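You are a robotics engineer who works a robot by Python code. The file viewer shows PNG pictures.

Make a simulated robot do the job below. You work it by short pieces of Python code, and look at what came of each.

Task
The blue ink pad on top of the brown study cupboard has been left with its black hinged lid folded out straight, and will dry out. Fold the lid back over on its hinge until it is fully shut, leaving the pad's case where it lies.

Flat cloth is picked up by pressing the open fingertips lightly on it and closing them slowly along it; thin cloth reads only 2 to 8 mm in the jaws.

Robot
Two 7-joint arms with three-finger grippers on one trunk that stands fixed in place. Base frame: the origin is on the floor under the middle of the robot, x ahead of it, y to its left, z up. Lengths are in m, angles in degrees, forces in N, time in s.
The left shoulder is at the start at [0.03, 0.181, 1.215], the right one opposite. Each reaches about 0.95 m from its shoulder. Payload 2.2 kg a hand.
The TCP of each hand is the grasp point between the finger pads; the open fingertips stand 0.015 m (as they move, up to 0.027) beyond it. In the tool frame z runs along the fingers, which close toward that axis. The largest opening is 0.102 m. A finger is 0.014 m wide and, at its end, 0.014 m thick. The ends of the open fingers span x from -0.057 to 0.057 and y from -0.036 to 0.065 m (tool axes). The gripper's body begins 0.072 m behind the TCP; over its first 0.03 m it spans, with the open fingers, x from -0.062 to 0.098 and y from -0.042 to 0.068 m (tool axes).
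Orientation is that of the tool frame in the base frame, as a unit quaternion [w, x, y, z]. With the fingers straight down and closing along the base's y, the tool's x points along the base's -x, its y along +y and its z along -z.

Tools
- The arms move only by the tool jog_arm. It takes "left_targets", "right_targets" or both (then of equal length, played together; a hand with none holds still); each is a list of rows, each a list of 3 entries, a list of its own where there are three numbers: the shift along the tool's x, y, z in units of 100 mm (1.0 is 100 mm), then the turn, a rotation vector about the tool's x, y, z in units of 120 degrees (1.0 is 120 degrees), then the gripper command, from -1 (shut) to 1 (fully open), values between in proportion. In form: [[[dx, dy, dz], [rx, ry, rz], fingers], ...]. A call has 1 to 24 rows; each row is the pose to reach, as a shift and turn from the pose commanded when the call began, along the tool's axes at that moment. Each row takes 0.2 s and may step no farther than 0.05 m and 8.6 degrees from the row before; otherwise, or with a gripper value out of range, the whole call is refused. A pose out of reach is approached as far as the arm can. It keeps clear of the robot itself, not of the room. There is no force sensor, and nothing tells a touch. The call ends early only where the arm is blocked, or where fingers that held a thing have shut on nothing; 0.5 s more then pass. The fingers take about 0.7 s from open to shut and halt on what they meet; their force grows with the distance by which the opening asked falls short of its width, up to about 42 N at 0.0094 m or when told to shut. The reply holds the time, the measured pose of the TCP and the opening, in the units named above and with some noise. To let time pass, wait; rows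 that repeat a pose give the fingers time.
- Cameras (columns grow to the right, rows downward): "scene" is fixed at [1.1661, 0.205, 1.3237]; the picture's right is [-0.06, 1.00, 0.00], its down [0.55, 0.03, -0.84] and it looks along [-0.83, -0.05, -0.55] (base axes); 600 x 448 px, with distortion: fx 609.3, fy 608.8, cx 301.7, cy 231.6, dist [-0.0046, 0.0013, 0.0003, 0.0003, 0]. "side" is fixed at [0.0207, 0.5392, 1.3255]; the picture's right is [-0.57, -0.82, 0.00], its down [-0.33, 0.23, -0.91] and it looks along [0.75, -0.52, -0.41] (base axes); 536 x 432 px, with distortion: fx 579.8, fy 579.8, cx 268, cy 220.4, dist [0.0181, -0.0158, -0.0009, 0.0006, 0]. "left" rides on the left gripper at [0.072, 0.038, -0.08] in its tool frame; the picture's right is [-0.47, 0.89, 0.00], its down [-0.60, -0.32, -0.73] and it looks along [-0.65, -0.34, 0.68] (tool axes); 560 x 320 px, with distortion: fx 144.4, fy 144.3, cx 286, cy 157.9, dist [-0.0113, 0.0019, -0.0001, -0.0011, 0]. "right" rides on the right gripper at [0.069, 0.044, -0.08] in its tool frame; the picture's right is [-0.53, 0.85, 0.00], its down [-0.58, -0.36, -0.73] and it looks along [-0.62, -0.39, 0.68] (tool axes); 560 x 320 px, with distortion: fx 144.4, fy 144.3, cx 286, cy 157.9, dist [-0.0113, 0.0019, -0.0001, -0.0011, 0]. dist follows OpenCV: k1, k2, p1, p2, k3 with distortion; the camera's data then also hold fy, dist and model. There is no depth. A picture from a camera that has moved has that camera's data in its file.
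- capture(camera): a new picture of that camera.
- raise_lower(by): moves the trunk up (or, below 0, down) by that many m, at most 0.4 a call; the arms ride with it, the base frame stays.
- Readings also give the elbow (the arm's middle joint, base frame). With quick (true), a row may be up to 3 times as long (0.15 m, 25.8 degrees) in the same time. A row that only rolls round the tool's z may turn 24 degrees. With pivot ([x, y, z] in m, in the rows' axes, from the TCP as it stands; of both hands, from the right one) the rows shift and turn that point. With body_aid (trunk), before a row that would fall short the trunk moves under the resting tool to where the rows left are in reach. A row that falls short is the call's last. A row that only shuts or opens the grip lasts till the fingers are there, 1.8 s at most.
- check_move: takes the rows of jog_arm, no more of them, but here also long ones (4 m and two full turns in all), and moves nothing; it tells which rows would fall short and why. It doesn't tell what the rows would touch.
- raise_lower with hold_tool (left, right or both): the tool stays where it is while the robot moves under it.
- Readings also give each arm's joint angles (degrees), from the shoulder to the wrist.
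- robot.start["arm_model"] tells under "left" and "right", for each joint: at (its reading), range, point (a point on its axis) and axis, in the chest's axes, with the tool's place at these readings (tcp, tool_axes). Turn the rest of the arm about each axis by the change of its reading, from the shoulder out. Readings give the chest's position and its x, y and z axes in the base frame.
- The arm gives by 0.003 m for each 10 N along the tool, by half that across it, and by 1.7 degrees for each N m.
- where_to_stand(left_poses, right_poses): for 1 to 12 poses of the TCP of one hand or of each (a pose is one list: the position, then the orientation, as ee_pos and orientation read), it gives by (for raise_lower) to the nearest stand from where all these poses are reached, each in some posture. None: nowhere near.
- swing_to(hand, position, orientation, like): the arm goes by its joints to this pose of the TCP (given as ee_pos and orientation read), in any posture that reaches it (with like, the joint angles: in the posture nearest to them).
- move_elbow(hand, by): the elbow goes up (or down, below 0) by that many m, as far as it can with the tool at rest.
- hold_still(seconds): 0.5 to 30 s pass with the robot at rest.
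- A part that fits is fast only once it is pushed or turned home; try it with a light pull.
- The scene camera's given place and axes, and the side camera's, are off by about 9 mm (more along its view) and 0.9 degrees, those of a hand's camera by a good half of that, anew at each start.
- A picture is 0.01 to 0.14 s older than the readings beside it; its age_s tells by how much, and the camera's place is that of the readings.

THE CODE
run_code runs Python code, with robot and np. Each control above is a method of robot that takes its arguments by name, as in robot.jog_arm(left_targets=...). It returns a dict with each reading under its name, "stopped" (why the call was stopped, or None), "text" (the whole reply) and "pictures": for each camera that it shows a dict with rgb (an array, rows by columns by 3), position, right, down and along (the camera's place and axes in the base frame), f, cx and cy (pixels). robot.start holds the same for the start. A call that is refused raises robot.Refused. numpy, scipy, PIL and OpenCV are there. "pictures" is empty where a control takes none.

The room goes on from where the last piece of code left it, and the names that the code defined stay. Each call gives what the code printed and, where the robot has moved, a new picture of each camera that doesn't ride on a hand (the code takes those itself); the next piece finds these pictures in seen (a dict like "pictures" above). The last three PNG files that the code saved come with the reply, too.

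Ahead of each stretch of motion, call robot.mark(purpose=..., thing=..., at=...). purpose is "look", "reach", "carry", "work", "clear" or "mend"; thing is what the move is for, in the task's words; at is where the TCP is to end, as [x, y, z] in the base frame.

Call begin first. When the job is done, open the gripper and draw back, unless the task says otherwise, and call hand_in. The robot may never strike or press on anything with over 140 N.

Request:
begin()

```text
The code runs in /workdir/runs/start0.
t: 0.0
left_ee_pos: [0.5185, 0.4237, 1.0457]
left_orientation: [-0.001, 0.001, 1.0, -0.002]
left_width: 0.1
left_joint angles: [22.9, 27.8, 4.4, 91.8, -24.1, 50.4, -8.4]
left_elbow: [0.23, 0.3667, 1.4696]
right_ee_pos: [0.4823, -0.1097, 1.0967]
right_orientation: [0.0, 0.0, 1.0, 0.0]
right_width: 0.0996
right_joint angles: [-13.2, 13.2, 26.5, 95.9, -25.1, 51.8, 30.1]
right_elbow: [0.2175, -0.2421, 1.512]
trunk travel left (down, up): [-0.299, 0.241]
chest position: [0.0035, 0.0015, 1.2133]
chest axes: [[1.0, -0.0002, -0.0031], [0.0002, 1.0, -0.001], [0.0031, 0.001, 1.0]]
at 0 s; pictures: scene, side
```

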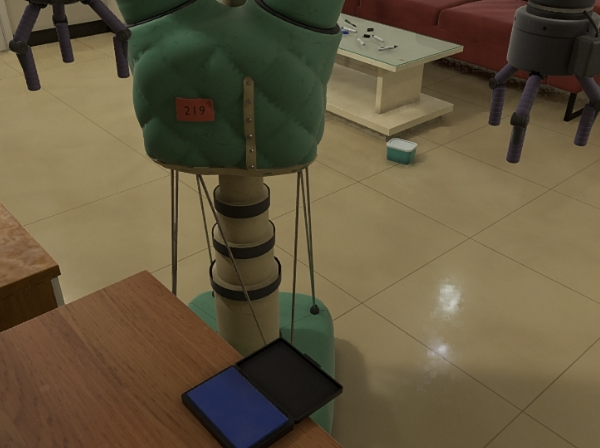

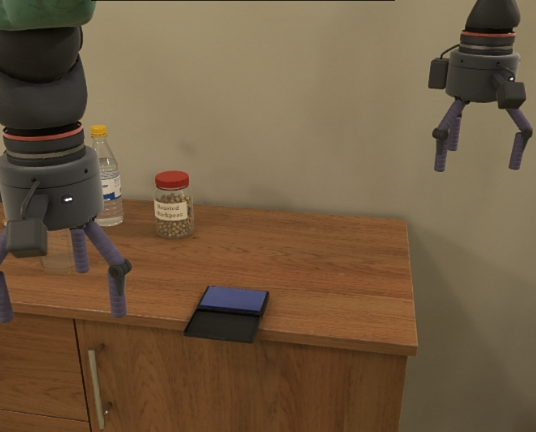

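```python
from PIL import Image
import cv2
print(robot.start.keys())
P=robot.start['pictures']
for k,v in P.items(): print(k,{a:b for a,b in v.items() if a!='rgb'})
print(robot.start['arm_model'])
def crop(rgb,box,s,name):
    im=Image.fromarray(rgb).crop(box); im=im.resize((im.width*s,im.height*s),Image.BICUBIC); im.save(name)
crop(P['scene']['rgb'],(160,318,360,448),6,'a.png')
crop(P['side']['rgb'],(165,270,295,360),9,'b.png')
L=robot.capture(camera='left');R=robot.capture(camera='right')
print(L['text'])
Image.fromarray(np.vstack([L['pictures']['left']['rgb'],R['pictures']['right']['rgb']])).resize((1120,1280),Image.BICUBIC).save('c.png')
```

```text
dict_keys(['stopped', 'text', 't', 'left_ee_pos', 'left_orientation', 'left_width', 'left_joint angles', 'left_elbow', 'right_ee_pos', 'right_orientation', 'right_width', 'right_joint angles', 'right_elbow', 'trunk travel left (down, up)', 'chest position', 'chest axes', 'pictures', 'arm_model'])
scene {'position': array([1.1661, 0.205 , 1.3237]), 'right': array([-0.0619,  0.9981,  0.    ]), 'down': array([ 0.5476,  0.0339, -0.8361]), 'along': array([-0.8344, -0.0517, -0.5487]), 'f': 609.3, 'cx': 301.7, 'cy': 231.6, 'fy': 608.8, 'dist': array([-0.0046,  0.0013,  0.0003,  0.0003,  0.    ]), 'model': 'radial', 'age_s': 0.073}
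right {'position': array([ 0.4145, -0.066 ,  1.1757]), 'right': array([ 0.5351,  0.8448, -0.0014]), 'down': array([ 0.5759, -0.3636,  0.7321]), 'along': array([ 0.618 , -0.3925, -0.6812]), 'f': 144.4, 'cx': 286.0, 'cy': 157.9, 'fy': 144.3, 'dist': array([-0.0113,  0.0019, -0.0001, -0.0011,  0.    ]), 'model': 'radial', 'age_s': 0.094}
left {'position': array([0.4469, 0.4606, 1.125 ]), 'right': array([ 0.4654,  0.8851, -0.0013]), 'down': array([ 0.6051, -0.317 ,  0.7304]), 'along': array([ 0.6461, -0.3407, -0.6831]), 'f': 144.4, 'cx': 286.0, 'cy': 157.9, 'fy': 144.3, 'dist': array([-0.0113,  0.0019, -0.0001, -0.0011,  0.    ]), 'model': 'radial', 'age_s': 0.072}
side {'position': array([0.0207, 0.5392, 1.3255]), 'right': array([-0.5716, -0.8206,  0.    ]), 'down': array([-0.3348,  0.2332, -0.913 ]), 'along': array([ 0.7492, -0.5218, -0.408 ]), 'f': 579.8, 'cx': 268.0, 'cy': 220.4, 'fy': 579.8, 'dist': array([ 0.0181, -0.0158, -0.0009,  0.0006,  0.    ]), 'model': 'radial', 'age_s': 0.068}
{'left': {'at': [22.94, 27.77, 4.41, 91.76, -24.11, 50.44, -8.38], 'range': [[-129.0, 129.0], [-84.0, 118.0], [-26.0, 95.0], [2.0, 147.0], [-164.0, 164.0], [-115.0, 115.0], [-172.0, 172.0]], 'point': [[0.0268, 0.1228, -0.1558], [0.0263, 0.1801, 0.0016], [0.1062, 0.2686, 0.1459], [0.2273, 0.3642, 0.2585], [0.3315, 0.3952, 0.2154], [0.5115, 0.4218, 0.0667], [0.5119, 0.4218, -0.0033]], 'axis': [[-0.0029, 0.342, 0.9397], [-0.3887, 0.8654, -0.3161], [-0.3887, 0.8654, -0.3161], [-0.3887, 0.8654, -0.3161], [-0.766, -0.1129, 0.6329], [-0.1456, 0.9893, 0.0002], [-0.0052, -0.001, 1.0]], 'slides': [False, False, False, False, False, False, False], 'tcp': [0.5127, 0.422, -0.1618], 'tool_axes': [[-1.0, 0.0002, -0.0052], [0.0002, 1.0, 0.001], [0.0052, 0.001, -1.0]]}, 'right': {'at': [-13.16, 13.21, 26.47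, 95.9, -25.14, 51.84, 30.1], 'range': [[-129.0, 129.0], [-84.0, 118.0], [-26.0, 95.0], [2.0, 147.0], [-164.0, 164.0], [-115.0, 115.0], [-172.0, 172.0]], 'point': [[0.0268, -0.1248, -0.156], [0.0263, -0.1824, 0.0012], [0.0674, -0.236, 0.1759], [0.2119, -0.2453, 0.3004], [0.3139, -0.205, 0.2597], [0.4745, -0.1121, 0.1155], [0.4748, -0.112, 0.0455]], 'axis': [[0.0029, 0.3438, -0.939], [-0.2286, 0.9144, 0.3341], [-0.2286, 0.9144, 0.3341], [-0.2286, 0.9144, 0.3341], [0.6834, 0.3952, -0.6139], [-0.5016, 0.8651, -0.0014], [0.0051, 0.0013, -1.0]], 'slides': [False, False, False, False, False, False, False], 'tcp': [0.4756, -0.1118, -0.113], 'tool_axes': [[-1.0, 0.0, -0.0051], [0.0, 1.0, 0.0013], [0.0051, 0.0013, -1.0]]}}
taken
at 0 s; pictures: a.png, b.png, c.png
```

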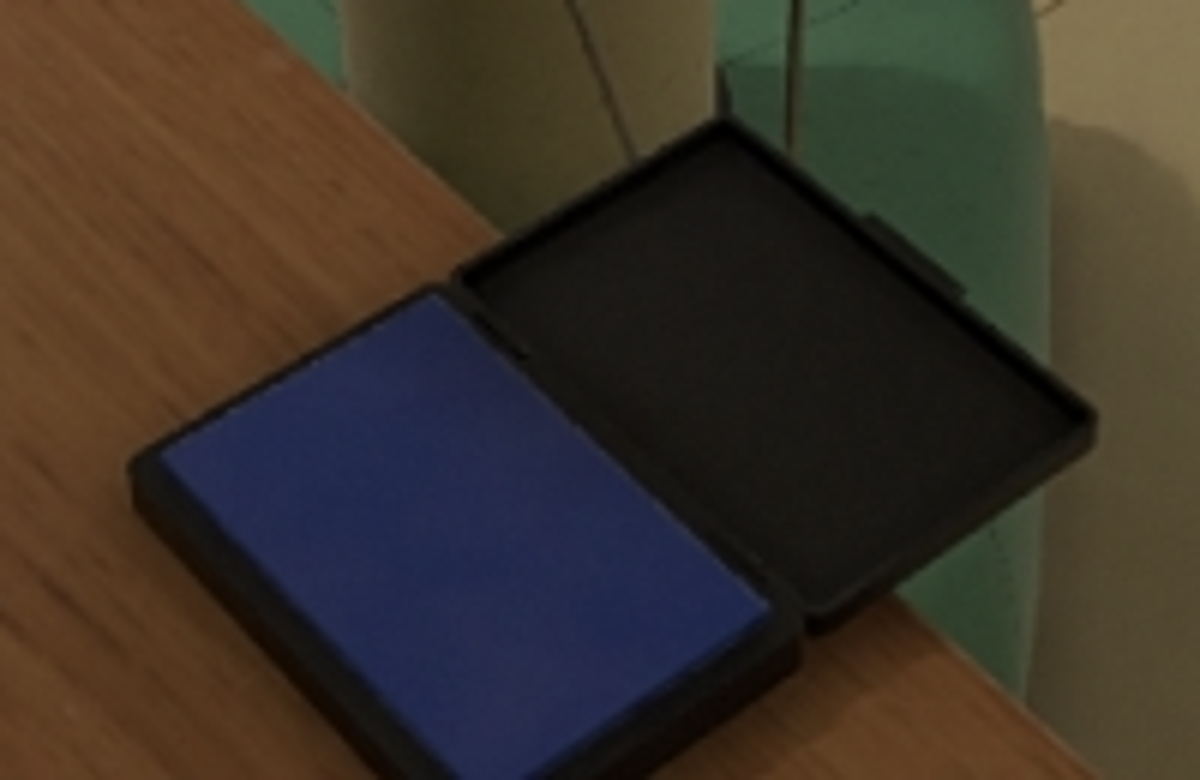

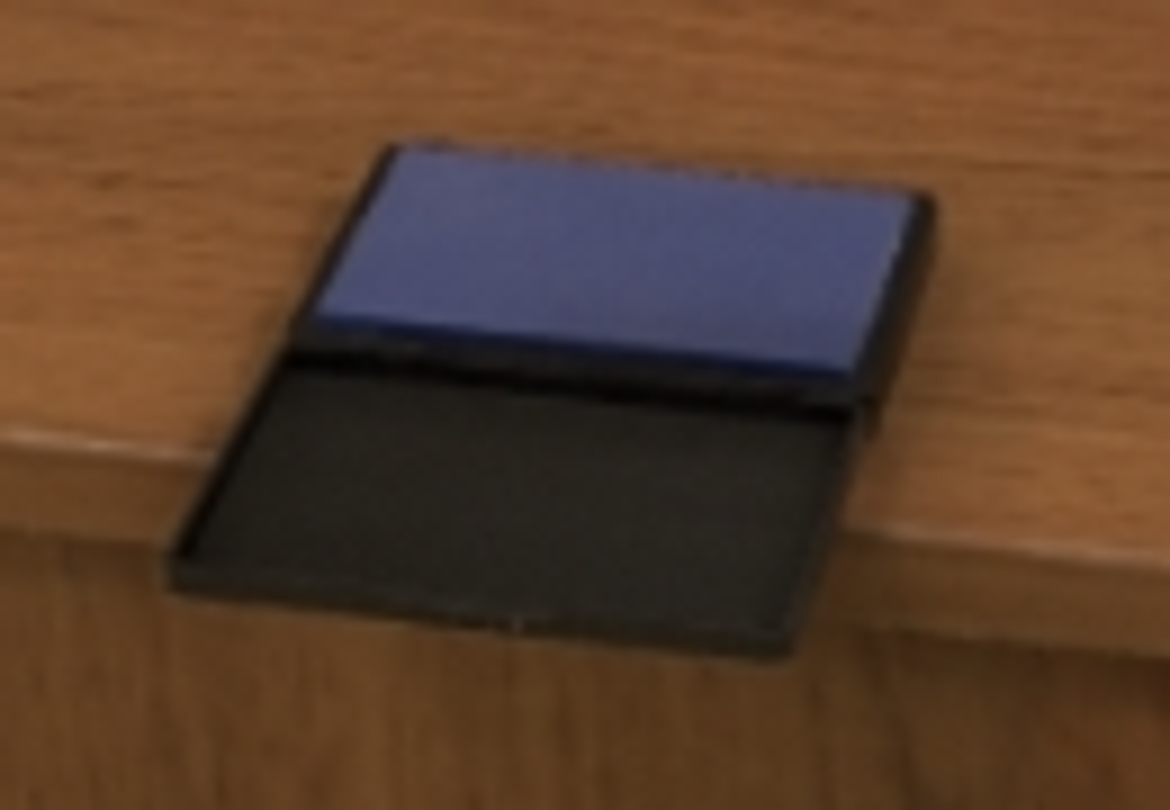

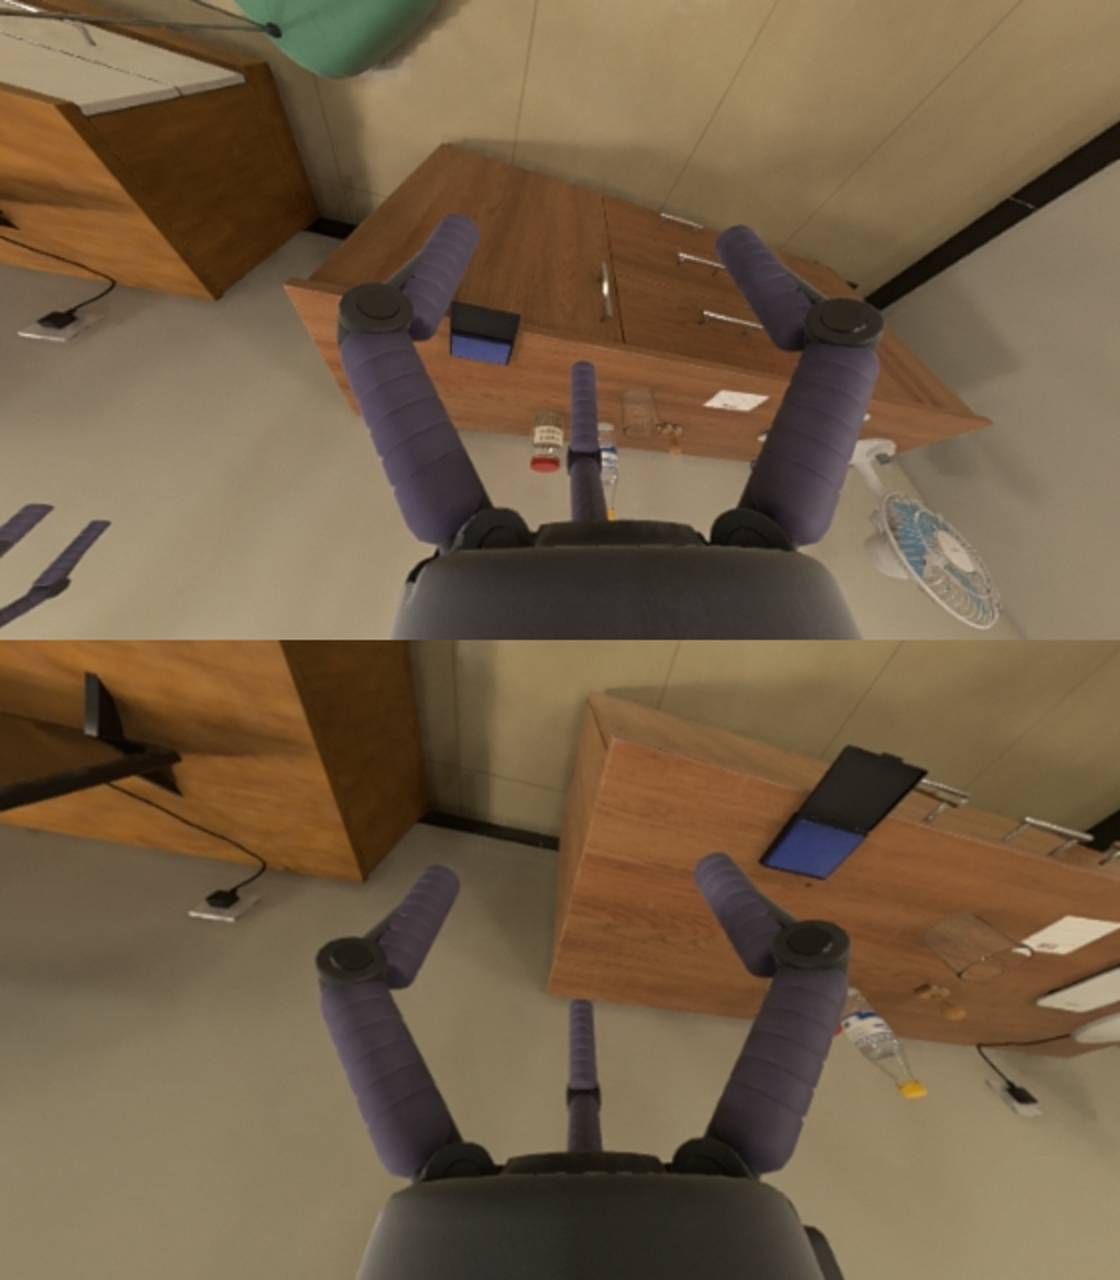

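```python
def avg(cam,n=6):
    ps=[robot.capture(camera=cam)['pictures'][cam] for _ in range(n)]
    d=dict(ps[0]); d['rgb']=np.mean([p['rgb'].astype(float) for p in ps],0).astype(np.uint8)
    for k in ('position','right','down','along'): d[k]=np.mean([p[k] for p in ps],0)
    return d
C0={c:avg(c) for c in ('scene','side','left','right')}
def gam(rgb,g=0.6): return (255*(rgb/255.)**g).astype(np.uint8)
crop(gam(C0['left']['rgb']),(210,140,280,195),14,'a.png')
crop(gam(C0['right']['rgb']),(370,40,480,130),10,'b.png')
crop(gam(C0['scene']['rgb']),(160,318,360,448),6,'c.png')
def ray(c,uv):
    K=np.array([[c['f'],0,c['cx']],[0,c['fy'],c['cy']],[0,0,1]])
    x,y=cv2.undistortPoints(np.array([[uv]],float),K,np.array(c['dist']))[0,0]
    d=x*np.array(c['right'])+y*np.array(c['down'])+np.array(c['along'])
    return np.array(c['position']),d/np.linalg.norm(d)
def proj(c,X):
    X=np.atleast_2d(X)-c['position']
    Xc=np.stack([X@c['right'],X@c['down'],X@c['along']],1)
    K=np.array([[c['f'],0,c['cx']],[0,c['fy'],c['cy']],[0,0,1]])
    return cv2.projectPoints(Xc,np.zeros(3),np.zeros(3),K,np.array(c['dist']))[0][:,0]
def tri(rs):
    A=np.zeros((3,3));b=np.zeros(3)
    for o,d in rs:
        M=np.eye(3)-np.outer(d,d);A+=M;b+=M@o
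    X=np.linalg.solve(A,b)
    return X,[round(float(np.linalg.norm(np.cross(X-o,d))),4) for o,d in rs]
def un(p,off,s): return (off[0]+(p[0]+.5)/s-.5,off[1]+(p[1]+.5)/s-.5)
sc=dict(A=(724,113),B=(1098,412),hm=(436,294),hp=(773,604),fm=(160,457))
sd=dict(A=(795,637),B=(168,557),hm=(852,370),hp=(313,314),fm=(917,197),fp=(397,148))
np.set_printoptions(precision=4,suppress=True)
for k in sc:
    print(k,*tri([ray(C0['scene'],un(sc[k],(160,318),6)),ray(C0['side'],un(sd[k],(165,270),9))]))
print('corner',*tri([ray(C0['scene'],(146,270)),ray(C0['side'],(417,346))]))
```

```text
A [0.6206 0.1468 0.8105] [0.0019, 0.0019]
B [0.6972 0.2228 0.8125] [0.0019, 0.0019]
hm [0.6773 0.0971 0.8141] [0.0019, 0.0019]
hp [0.747  0.1673 0.815 ] [0.0023, 0.0023]
fm [0.72   0.0535 0.8138] [0.0018, 0.0018]
corner [ 0.4835 -0.0586  0.798 ] [0.0026, 0.0026]
at 0 s; pictures: a.png, b.png, c.png
```

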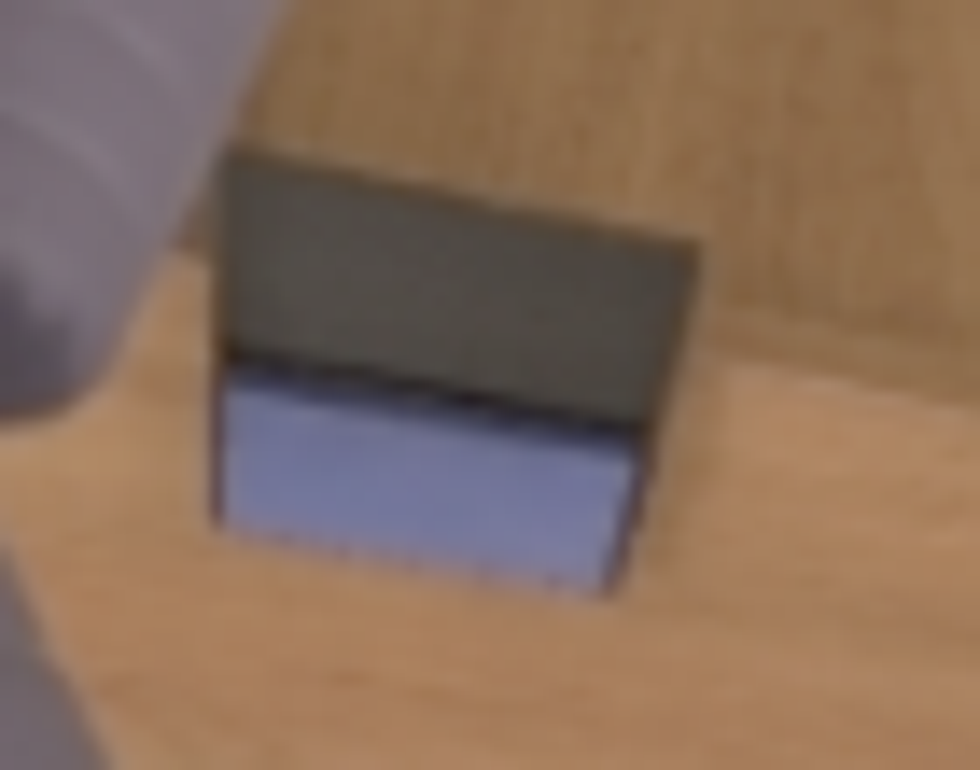

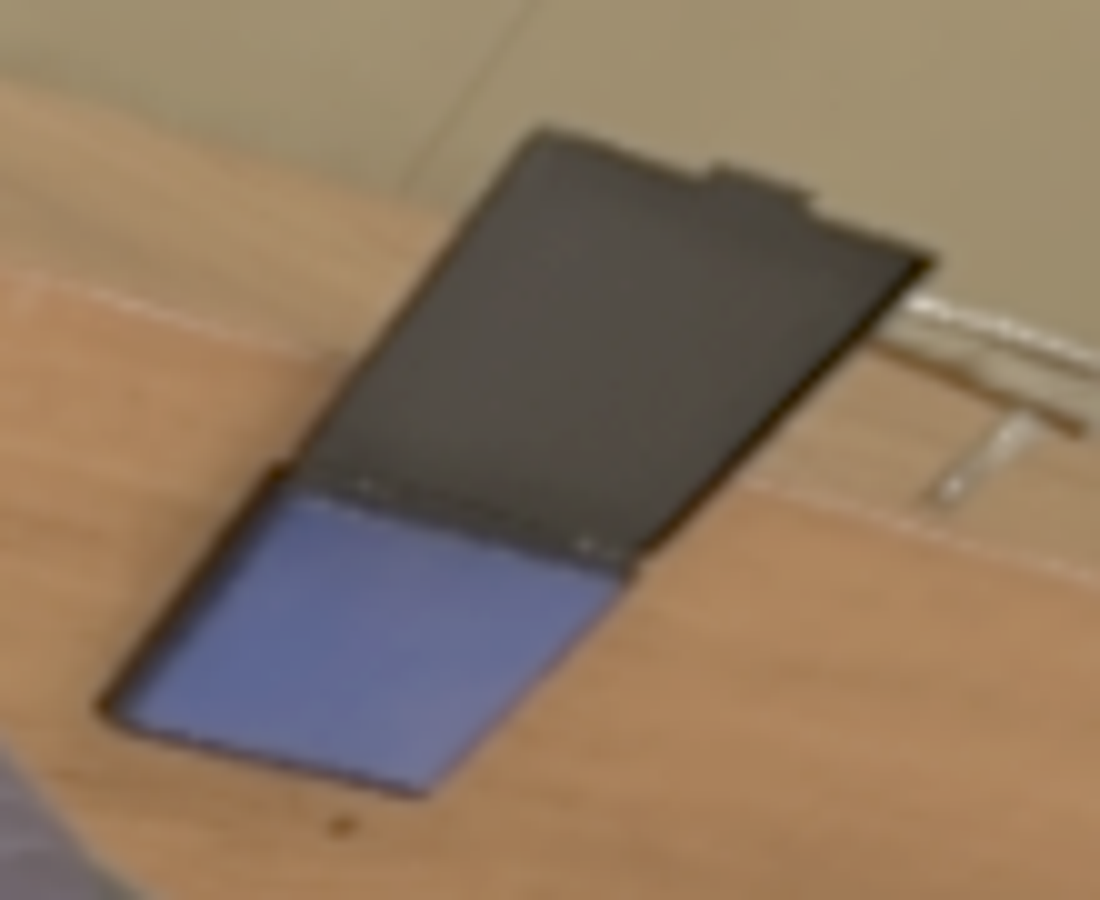

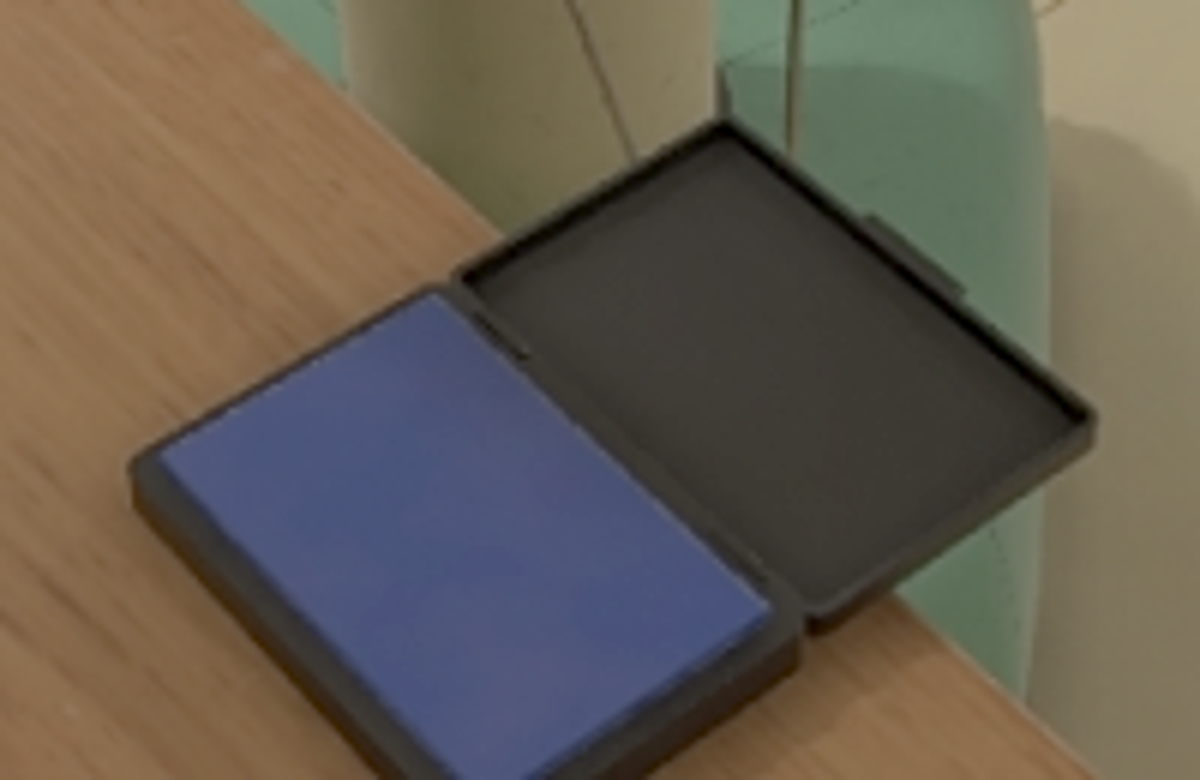

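```python
def tile(items,name):
    ims=[]
    for rgb,box,s in items:
        im=Image.fromarray(rgb).crop(box); ims.append(im.resize((im.width*s,im.height*s),Image.BICUBIC))
    W=max(i.width for i in ims);H=sum(i.height for i in ims)
    o=Image.new('RGB',(W,H));y=0
    for i in ims:o.paste(i,(0,y));y+=i.height
    o.save(name)
tile([(gam(C0['scene']['rgb']),(0,20,140,100),7),(gam(C0['scene']['rgb']),(460,90,600,170),7)],'a.png')
tile([(gam(C0['side']['rgb']),(396,110,536,190),7),(gam(C0['side']['rgb']),(0,250,140,330),7)],'b.png')
tile([(gam(C0['left']['rgb']),(130,60,410,200),4),(gam(C0['right']['rgb']),(130,40,410,200),4)],'c.png')
```

```text
at 0 s; pictures: a.png, b.png, c.png
```

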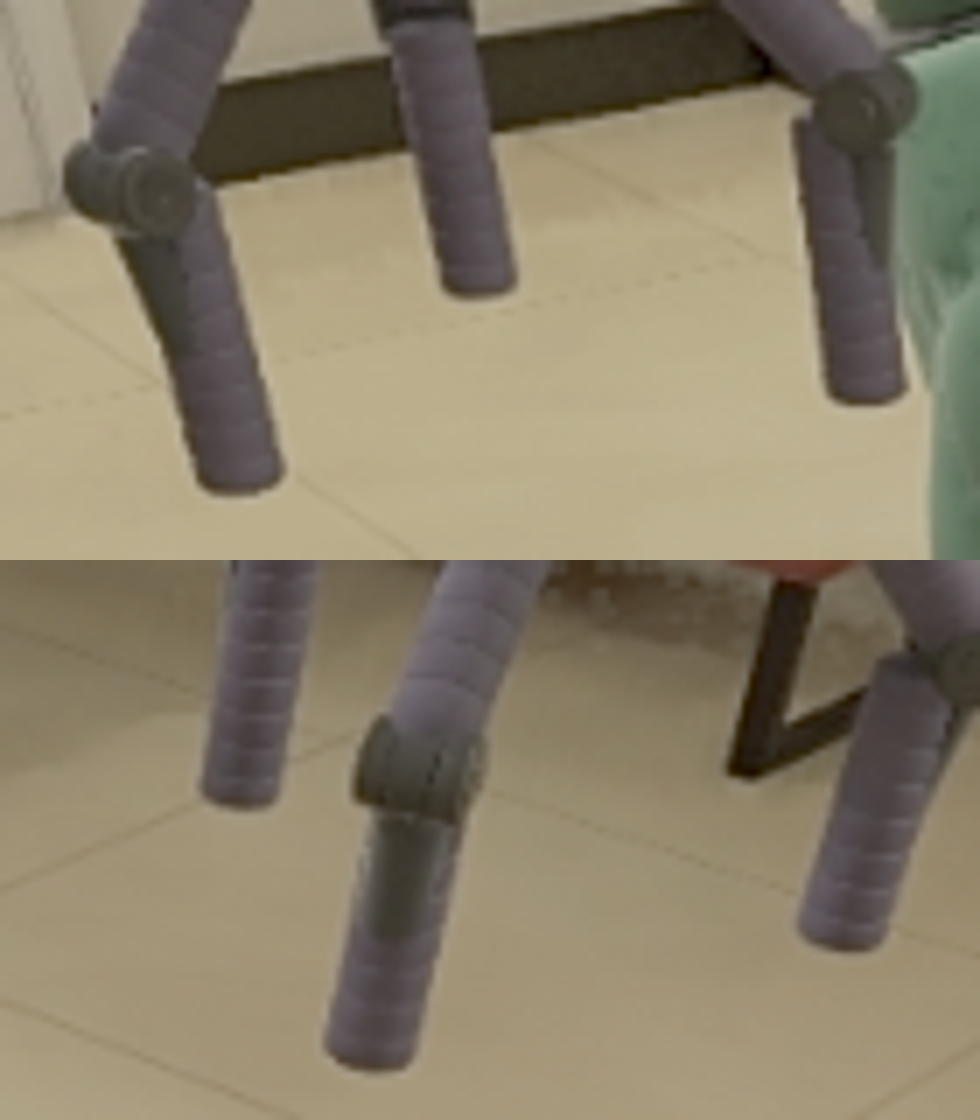

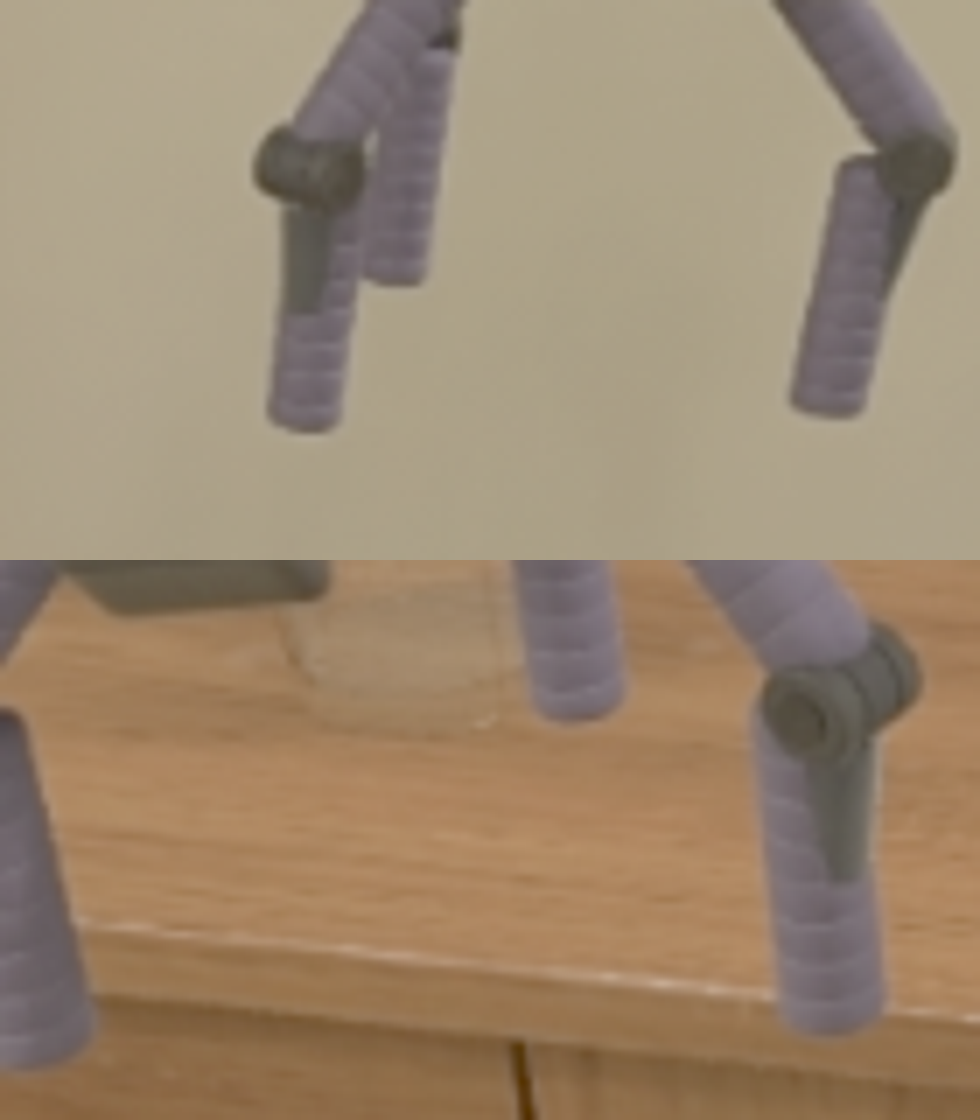

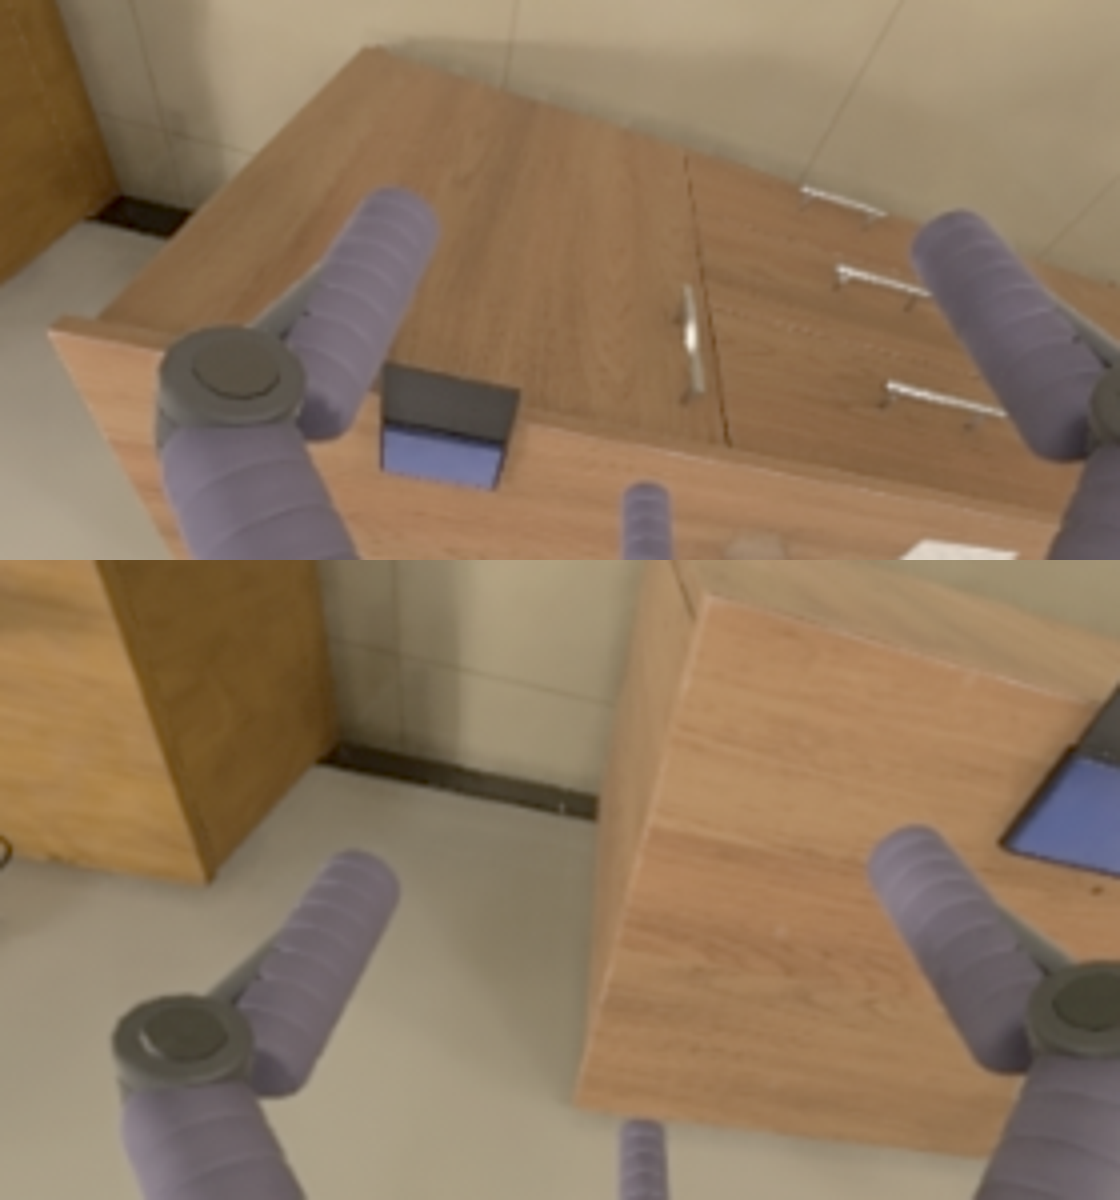

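```python
from scipy.spatial.transform import Rotation as Ro, Slerp
from scipy.optimize import least_squares
def q2R(q): return Ro.from_quat([q[1],q[2],q[3],q[0]]).as_matrix()
def R2q(R): q=Ro.from_matrix(R).as_quat(); return [q[3],q[0],q[1],q[2]]
S=robot.start
def tips(p,q,r=0.0575,z=0.015):
    R=q2R(q); return [np.array(p)+R@np.array([r*np.cos(a),r*np.sin(a),z]) for a in np.radians([90,210,330])]
TL=tips(S['left_ee_pos'],S['left_orientation']);TR=tips(S['right_ee_pos'],S['right_orientation'])
known=[('scene',TR[0],un((867,387),(0,20),7)),('scene',TR[1],un((241,474),(0,20),7)),('scene',TR[2],un((480,280),(0,20),7)),
('scene',TL[0],un((842,369),(460,90),7)),('scene',TL[1],un((369,488),(460,90),7)),('scene',TL[2],un((240,230),(460,90),7)),
('side',TR[0],un((304,417),(396,110),7)),('side',TR[1],un((394,273),(396,110),7)),('side',TR[2],un((827,402),(396,110),7)),
('side',TL[0],un((38,478),(0,250),7)),('side',TL[1],un((580,137),(0,250),7)),('side',TL[2],un((833,447),(0,250),7))]
for c,X,uv in known: print(c,proj(C0[c],X)[0]-uv)
lf=dict(A=(224,150),B=(704,248),hm=(229,385),hp=(640,457),fm=(224,527),fp=(602,594))
rt=dict(A=(540,122),B=(942,257),hm=(295,492),hp=(625,577),fm=(124,718),fp=(424,792))
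obs=[('scene',k,un(v,(160,318),6)) for k,v in sc.items()]+[('side',k,un(v,(165,270),9)) for k,v in sd.items()]+[('left',k,un(v,(210,140),14)) for k,v in lf.items()]+[('right',k,un(v,(370,40),10)) for k,v in rt.items()]
obs+=[('scene','c',(146,270)),('side','c',(417,346)),('left','c',un((51,333),(130,60),4)),('right','c',un((708,36),(130,40),4)),('side','c2',(408,220)),('right','c2',un((577,545),(130,40),4))]
names=['A','B','hm','hp','fm','fp','c','c2'];cams=['scene','side','left','right']
def adj(c,d):
    o=dict(c);R=Ro.from_rotvec(d[3:]).as_matrix();o['position']=c['position']+d[:3]
    for k in('right','down','along'):o[k]=R@c[k]
    return o
X0=np.array([tri([ray(C0[c],uv) for c,k,uv in obs if k==n])[0] for n in names]);print(X0)
def res(x):
    D=x[:24].reshape(4,6);X=x[24:].reshape(-1,3);CC={c:adj(C0[c],D[i]) for i,c in enumerate(cams)};r=[]
    for i in range(4):
        s=1 if i<2 else .55
        r+=list(D[i,:3]/(.006*s))+list(D[i,3:]/np.radians(.55*s))
    for c,Xk,uv in known:r+=list((proj(CC[c],Xk)[0]-uv)/.8)
    for c,k,uv in obs:r+=list((proj(CC[c],X[names.index(k)])[0]-uv)/(.5 if k!='c2' else 1.))
    r+=[(X[6,2]-X[7,2])/.001,(X[0,2]-X[1,2])/.0005]+list((X[2:6,2]-X[2:6,2].mean())/.0005)
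    return np.array(r)
so=least_squares(res,np.r_[np.zeros(24),X0.ravel()],x_scale=.01)
D=so.x[:24].reshape(4,6);X=dict(zip(names,so.x[24:].reshape(-1,3)));print(D,so.cost);print(X)
CA={c:adj(C0[c],D[i]) for i,c in enumerate(cams)}
print(np.sqrt(np.diag(np.linalg.inv(so.jac.T@so.jac)))[24:].reshape(-1,3))
```

```text
scene [-3.7892  3.3062]
scene [-4.0201  4.3748]
scene [-3.6614  3.8503]
scene [1.6874 0.7561]
scene [1.6583 1.1633]
scene [1.3357 0.6651]
side [-0.2971 -2.6391]
side [-0.4743 -2.3668]
side [-0.65   -2.7043]
side [0.0839 1.3512]
side [-0.7281  1.1785]
side [-1.0206  0.2174]
[[ 0.6266  0.1469  0.8078]
 [ 0.7017  0.2235  0.81  ]
 [ 0.6828  0.0967  0.8125]
 [ 0.752   0.1679  0.8134]
 [ 0.7257  0.053   0.813 ]
 [ 0.8047  0.1224  0.8072]
 [ 0.491  -0.0606  0.7969]
 [ 0.813  -0.386   0.8039]]
[[ 0.0077  0.0003  0.0029  0.0061 -0.003   0.0043]
 [ 0.0006  0.0012  0.001  -0.0067  0.0048  0.0028]
 [-0.0045 -0.0036  0.0013  0.0002  0.004  -0.0058]
 [-0.0038  0.0017  0.0023  0.0013  0.0026 -0.0036]] 20.547336513587503
{'A': array([0.6242, 0.1458, 0.8076]), 'B': array([0.7003, 0.2226, 0.8081]), 'hm': array([0.6813, 0.0956, 0.8106]), 'hp': array([0.7508, 0.1666, 0.8109]), 'fm': array([0.7248, 0.0517, 0.8105]), 'fp': array([0.7968, 0.1231, 0.8105]), 'c': array([ 0.4881, -0.0623,  0.7951]), 'c2': array([ 0.822 , -0.4007,  0.7952])}
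[[0.0011 0.0007 0.001 ]
 [0.0012 0.0008 0.0011]
 [0.0012 0.0008 0.0011]
 [0.0012 0.0009 0.0012]
 [0.0012 0.0009 0.0012]
 [0.0017 0.0011 0.0013]
 [0.0012 0.0009 0.0011]
 [0.0047 0.0046 0.0015]]
at 0 s; pictures: none, as the robot has not moved
```

```python
def onz(c,uv,z):
    o,d=ray(c,uv);return o+d*(z-o[2])/d[2]
h=(X['B']-X['A'])+(X['hp']-X['hm'])+(X['fp']-X['fm']);h[2]=0;h/=np.linalg.norm(h)
u=np.array([h[1],-h[0],0]);ez=np.array([0,0,1.])
M=(X['A']+X['B'])/2
loc=lambda P,O:np.array([(P-O)@u,(P-O)@h,P[2]])
print(u,h)
for k in X:print(k,loc(X[k],M))
for n,p,z in [('case far -',(128,468),.808),('case hinge +',(803,617),.808),('lid hinge -',(452,272),.808),('lid hinge+',(815,610),.808),('edge',(243,0),.795),('edge',(497,228),.795),('edge',(905,600),.795),('edge',(1095,778),.795),('tab',(872,214),.807),('tab',(967,288),.807)]:
    print(n,loc(onz(CA['scene'],un(p,(160,318),6),z),M))
H=M+u*0.0715;H[2]=.808
W=lambda a,b,z:H+u*a+h*b+ez*z
def boxlines(a0,a1,b0,b1,z0,z1,th=0):
    c,s=np.cos(np.radians(th)),np.sin(np.radians(th))
    V={(i,j,k):W(a*c+z*s,b,-a*s+z*c) for i,a in enumerate((a0,a1)) for j,b in enumerate((b0,b1)) for k,z in enumerate((z0,z1))}
    return [(V[p],V[q]) for p in V for q in V if p<q and sum(x!=y for x,y in zip(p,q))==1]
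def overlay(c,rgb,box,s,lines,name):
    im=Image.fromarray(gam(rgb)).crop(box);im=np.array(im.resize((im.width*s,im.height*s),Image.BICUBIC))
    for a,b in lines:
        p=(proj(c,np.array([a,b]))-box[:2]+.5)*s-.5
        cv2.line(im,tuple(int(round(v)) for v in p[0]),tuple(int(round(v)) for v in p[1]),(255,255,0),1,cv2.LINE_AA)
    Image.fromarray(im).save(name)
case=boxlines(.001,.0715,-.054,.054,-.013,0)
lid=lambda th:boxlines(-.0715,-.001,-.054,.054,-.0065,0,th)
overlay(CA['scene'],C0['scene']['rgb'],(160,318,360,448),6,case+lid(0),'a.png')
overlay(CA['side'],C0['side']['rgb'],(165,270,295,360),9,case+lid(0),'b.png')
crop(gam(C0['side']['rgb']),(400,0,536,180),6,'c.png')
print(H)
```

```text
[ 0.7099 -0.7043  0.    ] [0.7043 0.7099 0.    ]
A [ 0.     -0.0541  0.8076]
B [-0.      0.0541  0.8081]
hm [ 0.076  -0.0495  0.8106]
hp [0.0752 0.0499 0.8109]
fm [ 0.1377 -0.05    0.8105]
fp [0.1385 0.0513 0.8105]
c [ 0.05   -0.2976  0.7951]
c2 [ 0.5253 -0.3027  0.7952]
case far - [ 0.1425 -0.0531  0.808 ]
case hinge + [0.0717 0.0533 0.808 ]
lid hinge - [ 0.0689 -0.0539  0.808 ]
lid hinge+ [0.0691 0.0536 0.808 ]
edge [ 0.0482 -0.1599  0.795 ]
edge [ 0.0479 -0.0686  0.795 ]
edge [0.0484 0.0545 0.795 ]
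edge [0.0493 0.1042 0.795 ]
tab [-0.0035 -0.0129  0.807 ]
tab [-0.0041  0.0141  0.807 ]
[0.713  0.1338 0.808 ]
at 0 s; pictures: a.png, b.png, c.png
```

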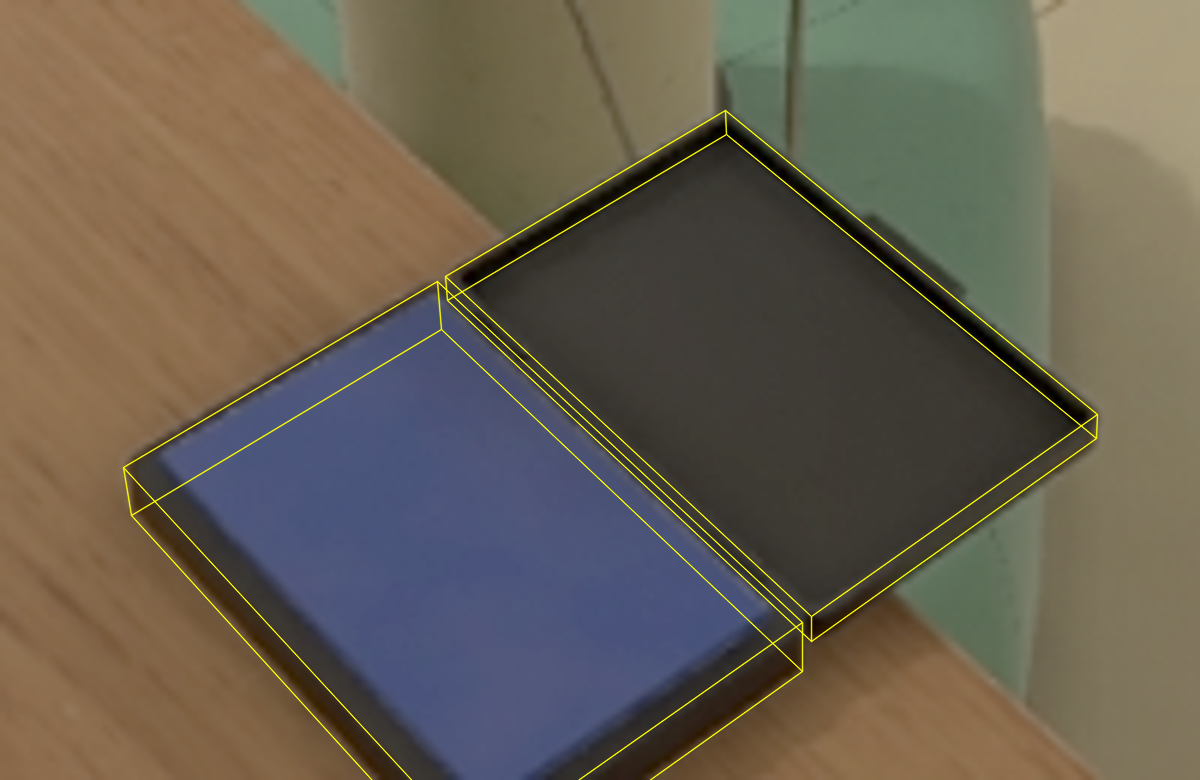

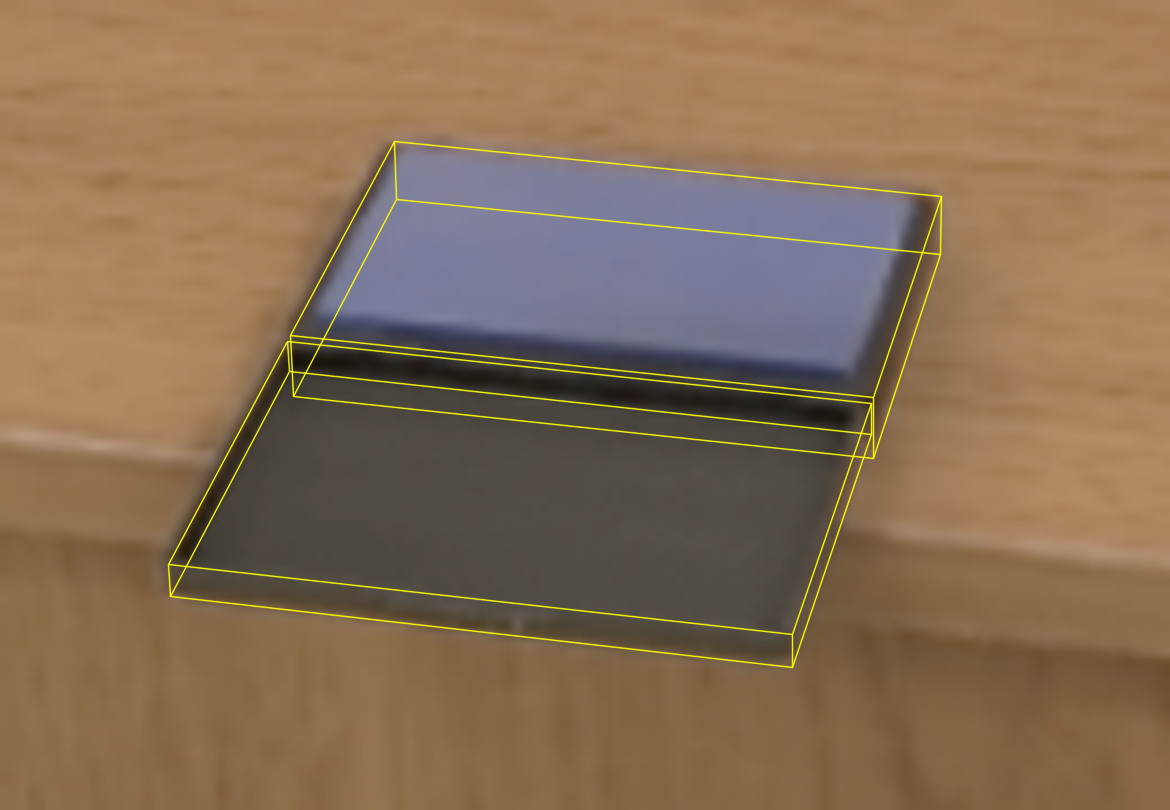

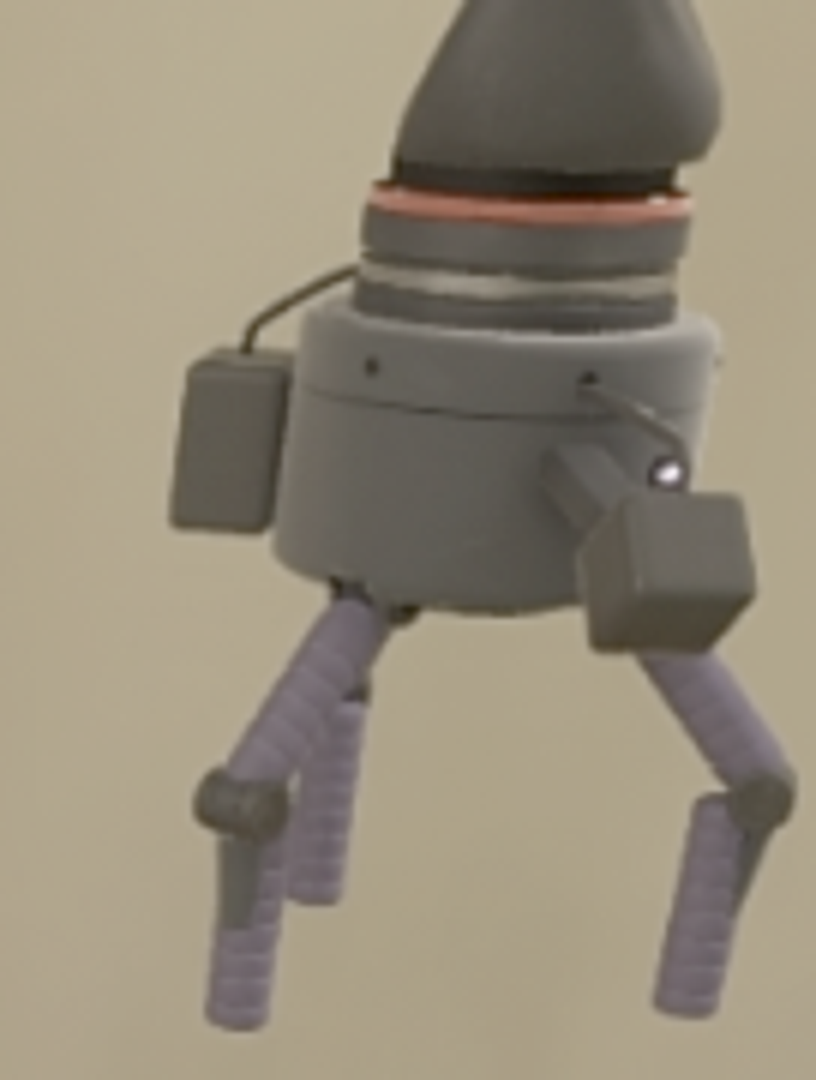

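```python
H=M+u*0.0708;H[2]=.808
case=boxlines(.001,.0712,-.054,.054,-.013,0)
lid=lambda th:boxlines(-.071,-.001,-.054,.054,-.0065,0,th)
TIP=.0246
def Rp(p):
    p=np.radians(p);z=np.cos(p)*u-np.sin(p)*ez;up=np.sin(p)*u+np.cos(p)*ez
    B=np.stack([up,np.cross(z,up),z],1)
    return B@Ro.from_euler('z',-210,degrees=True).as_matrix()
def pose_tip(a,z,p):
    R=Rp(p);return W(a,0,z)-R[:,2]*TIP,R
cmd=[np.array(S['left_ee_pos']),q2R(S['left_orientation'])]
def rows(poses,g):
    p0,R0=cmd
    if np.isscalar(g):g=[g]*len(poses)
    return [[(R0.T@(p-p0)/.1).tolist(),(Ro.from_matrix(R0.T@R).as_rotvec(degrees=True)/120).tolist(),float(x)] for (p,R),x in zip(poses,g)]
def go(poses,g):
    r=robot.jog_arm(left_targets=rows(poses,g));print(r['text'])
    cmd[0],cmd[1]=poses[-1]
    print('err',np.array(r['left_ee_pos'])-cmd[0],Ro.from_matrix(q2R(r['left_orientation'])@cmd[1].T).as_rotvec(degrees=True))
    return r
key=[pose_tip(-.10,-.025,25),pose_tip(-.06,-.035,25),pose_tip(-.052,.02,30),pose_tip(-.015,.043,40),pose_tip(.035,.04,52),pose_tip(.056,.011,62)]
print(robot.check_move(left_targets=rows(key,-1))['text'])
print(np.degrees(Ro.from_matrix(cmd[1].T@key[0][1]).magnitude()),key[0][0])
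```

```text
every row is in reach
66.40797664029712 [0.6257 0.2205 0.7934]
at 0 s; pictures: scene, side
```

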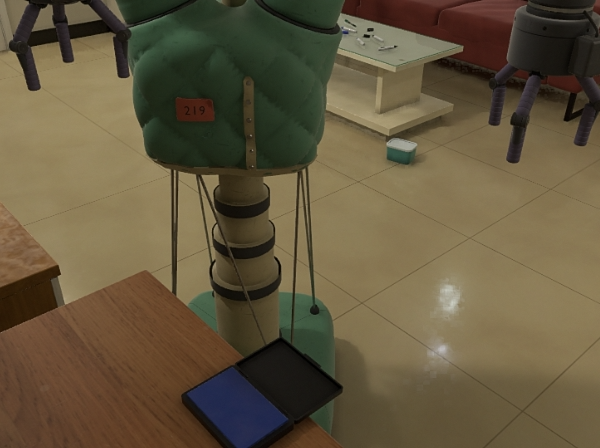

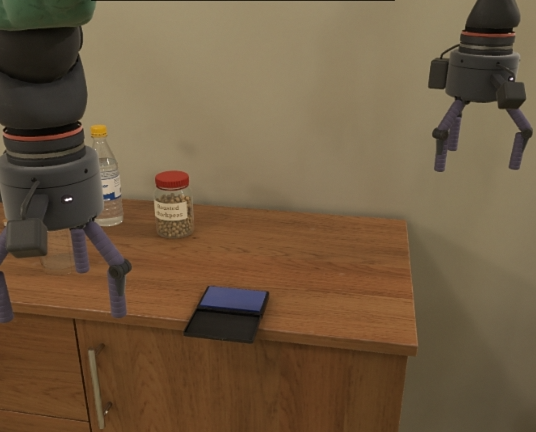

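```python
pe,Re=pose_tip(-.092,-.031,25)
p0,R0=cmd
pc=pe-u*.09+ez*.05
sl=Slerp([0,1],Ro.from_matrix([R0,Re]))
N=15;ts=np.arange(1,N+1)/N;ss=ts*ts*(3-2*ts)
poses=[((1-s)**2*p0+2*s*(1-s)*pc+s*s*pe,sl(s).as_matrix()) for s in ss]
g=np.clip(1-2*np.arange(1,N+1)/9,-1,1)
print(max(np.linalg.norm(a[0]-b[0]) for a,b in zip(poses,poses[1:])))
robot.mark(purpose='reach',thing="ink pad's black hinged lid",at=pe.tolist())
r=go(poses,g)
def fingerlines(p,R):
    o=[]
    for a in np.radians([90,210,330]):
        c=np.array([np.cos(a),np.sin(a),0])*.0081
        ring=[p+R@(c+[.007*np.cos(t),.007*np.sin(t),TIP]) for t in np.linspace(0,2*np.pi,13)]
        o+=list(zip(ring,ring[1:]))
    return o
def look(r,th):
    global C1
    C1={c:avg(c,4) for c in cams}
    F=fingerlines(np.array(r['left_ee_pos']),q2R(r['left_orientation']))
    overlay(CA['scene'],C1['scene']['rgb'],(160,278,400,448),5,case+lid(th)+F,'a.png')
    overlay(adj(C1['right'],D[3]),C1['right']['rgb'],(370,20,500,130),8,case+lid(th)+F,'b.png')
    crop(gam(C1['left']['rgb']),(120,0,460,260),3,'c.png')
look(r,0)
```

```text
0.03843396817648726
t: 4.1
left_ee_pos: [0.6313, 0.216, 0.7886]
left_orientation: [0.428, 0.11, 0.837, -0.324]
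left_width: 0.0001
left_joint angles: [31.9, 51.3, 54.9, 41.6, 84.6, 46.7, -126.1]
left_elbow: [0.2976, 0.3487, 1.1828]
right_ee_pos: [0.4825, -0.1099, 1.0964]
right_orientation: [0.0, 0.0, 1.0, 0.0]
right_width: 0.0996
right_joint angles: [-13.1, 13.3, 26.5, 95.9, -25.2, 51.8, 30.2]
right_elbow: [0.2168, -0.2458, 1.5136]
left joints allow a turn about the tool's z of: [60.0, -310.0]
trunk travel left (down, up): [-0.299, 0.241]
chest position: [0.0037, 0.0012, 1.2137]
chest axes: [[1.0, 0.0, -0.0032], [0.0, 1.0, -0.0007], [0.0032, 0.0007, 1.0]]
err [-0.0001  0.0012  0.0012] [ 0.3009 -0.1608  0.0048]
at 4 s; pictures: scene, side, a.png, b.png, c.png
```

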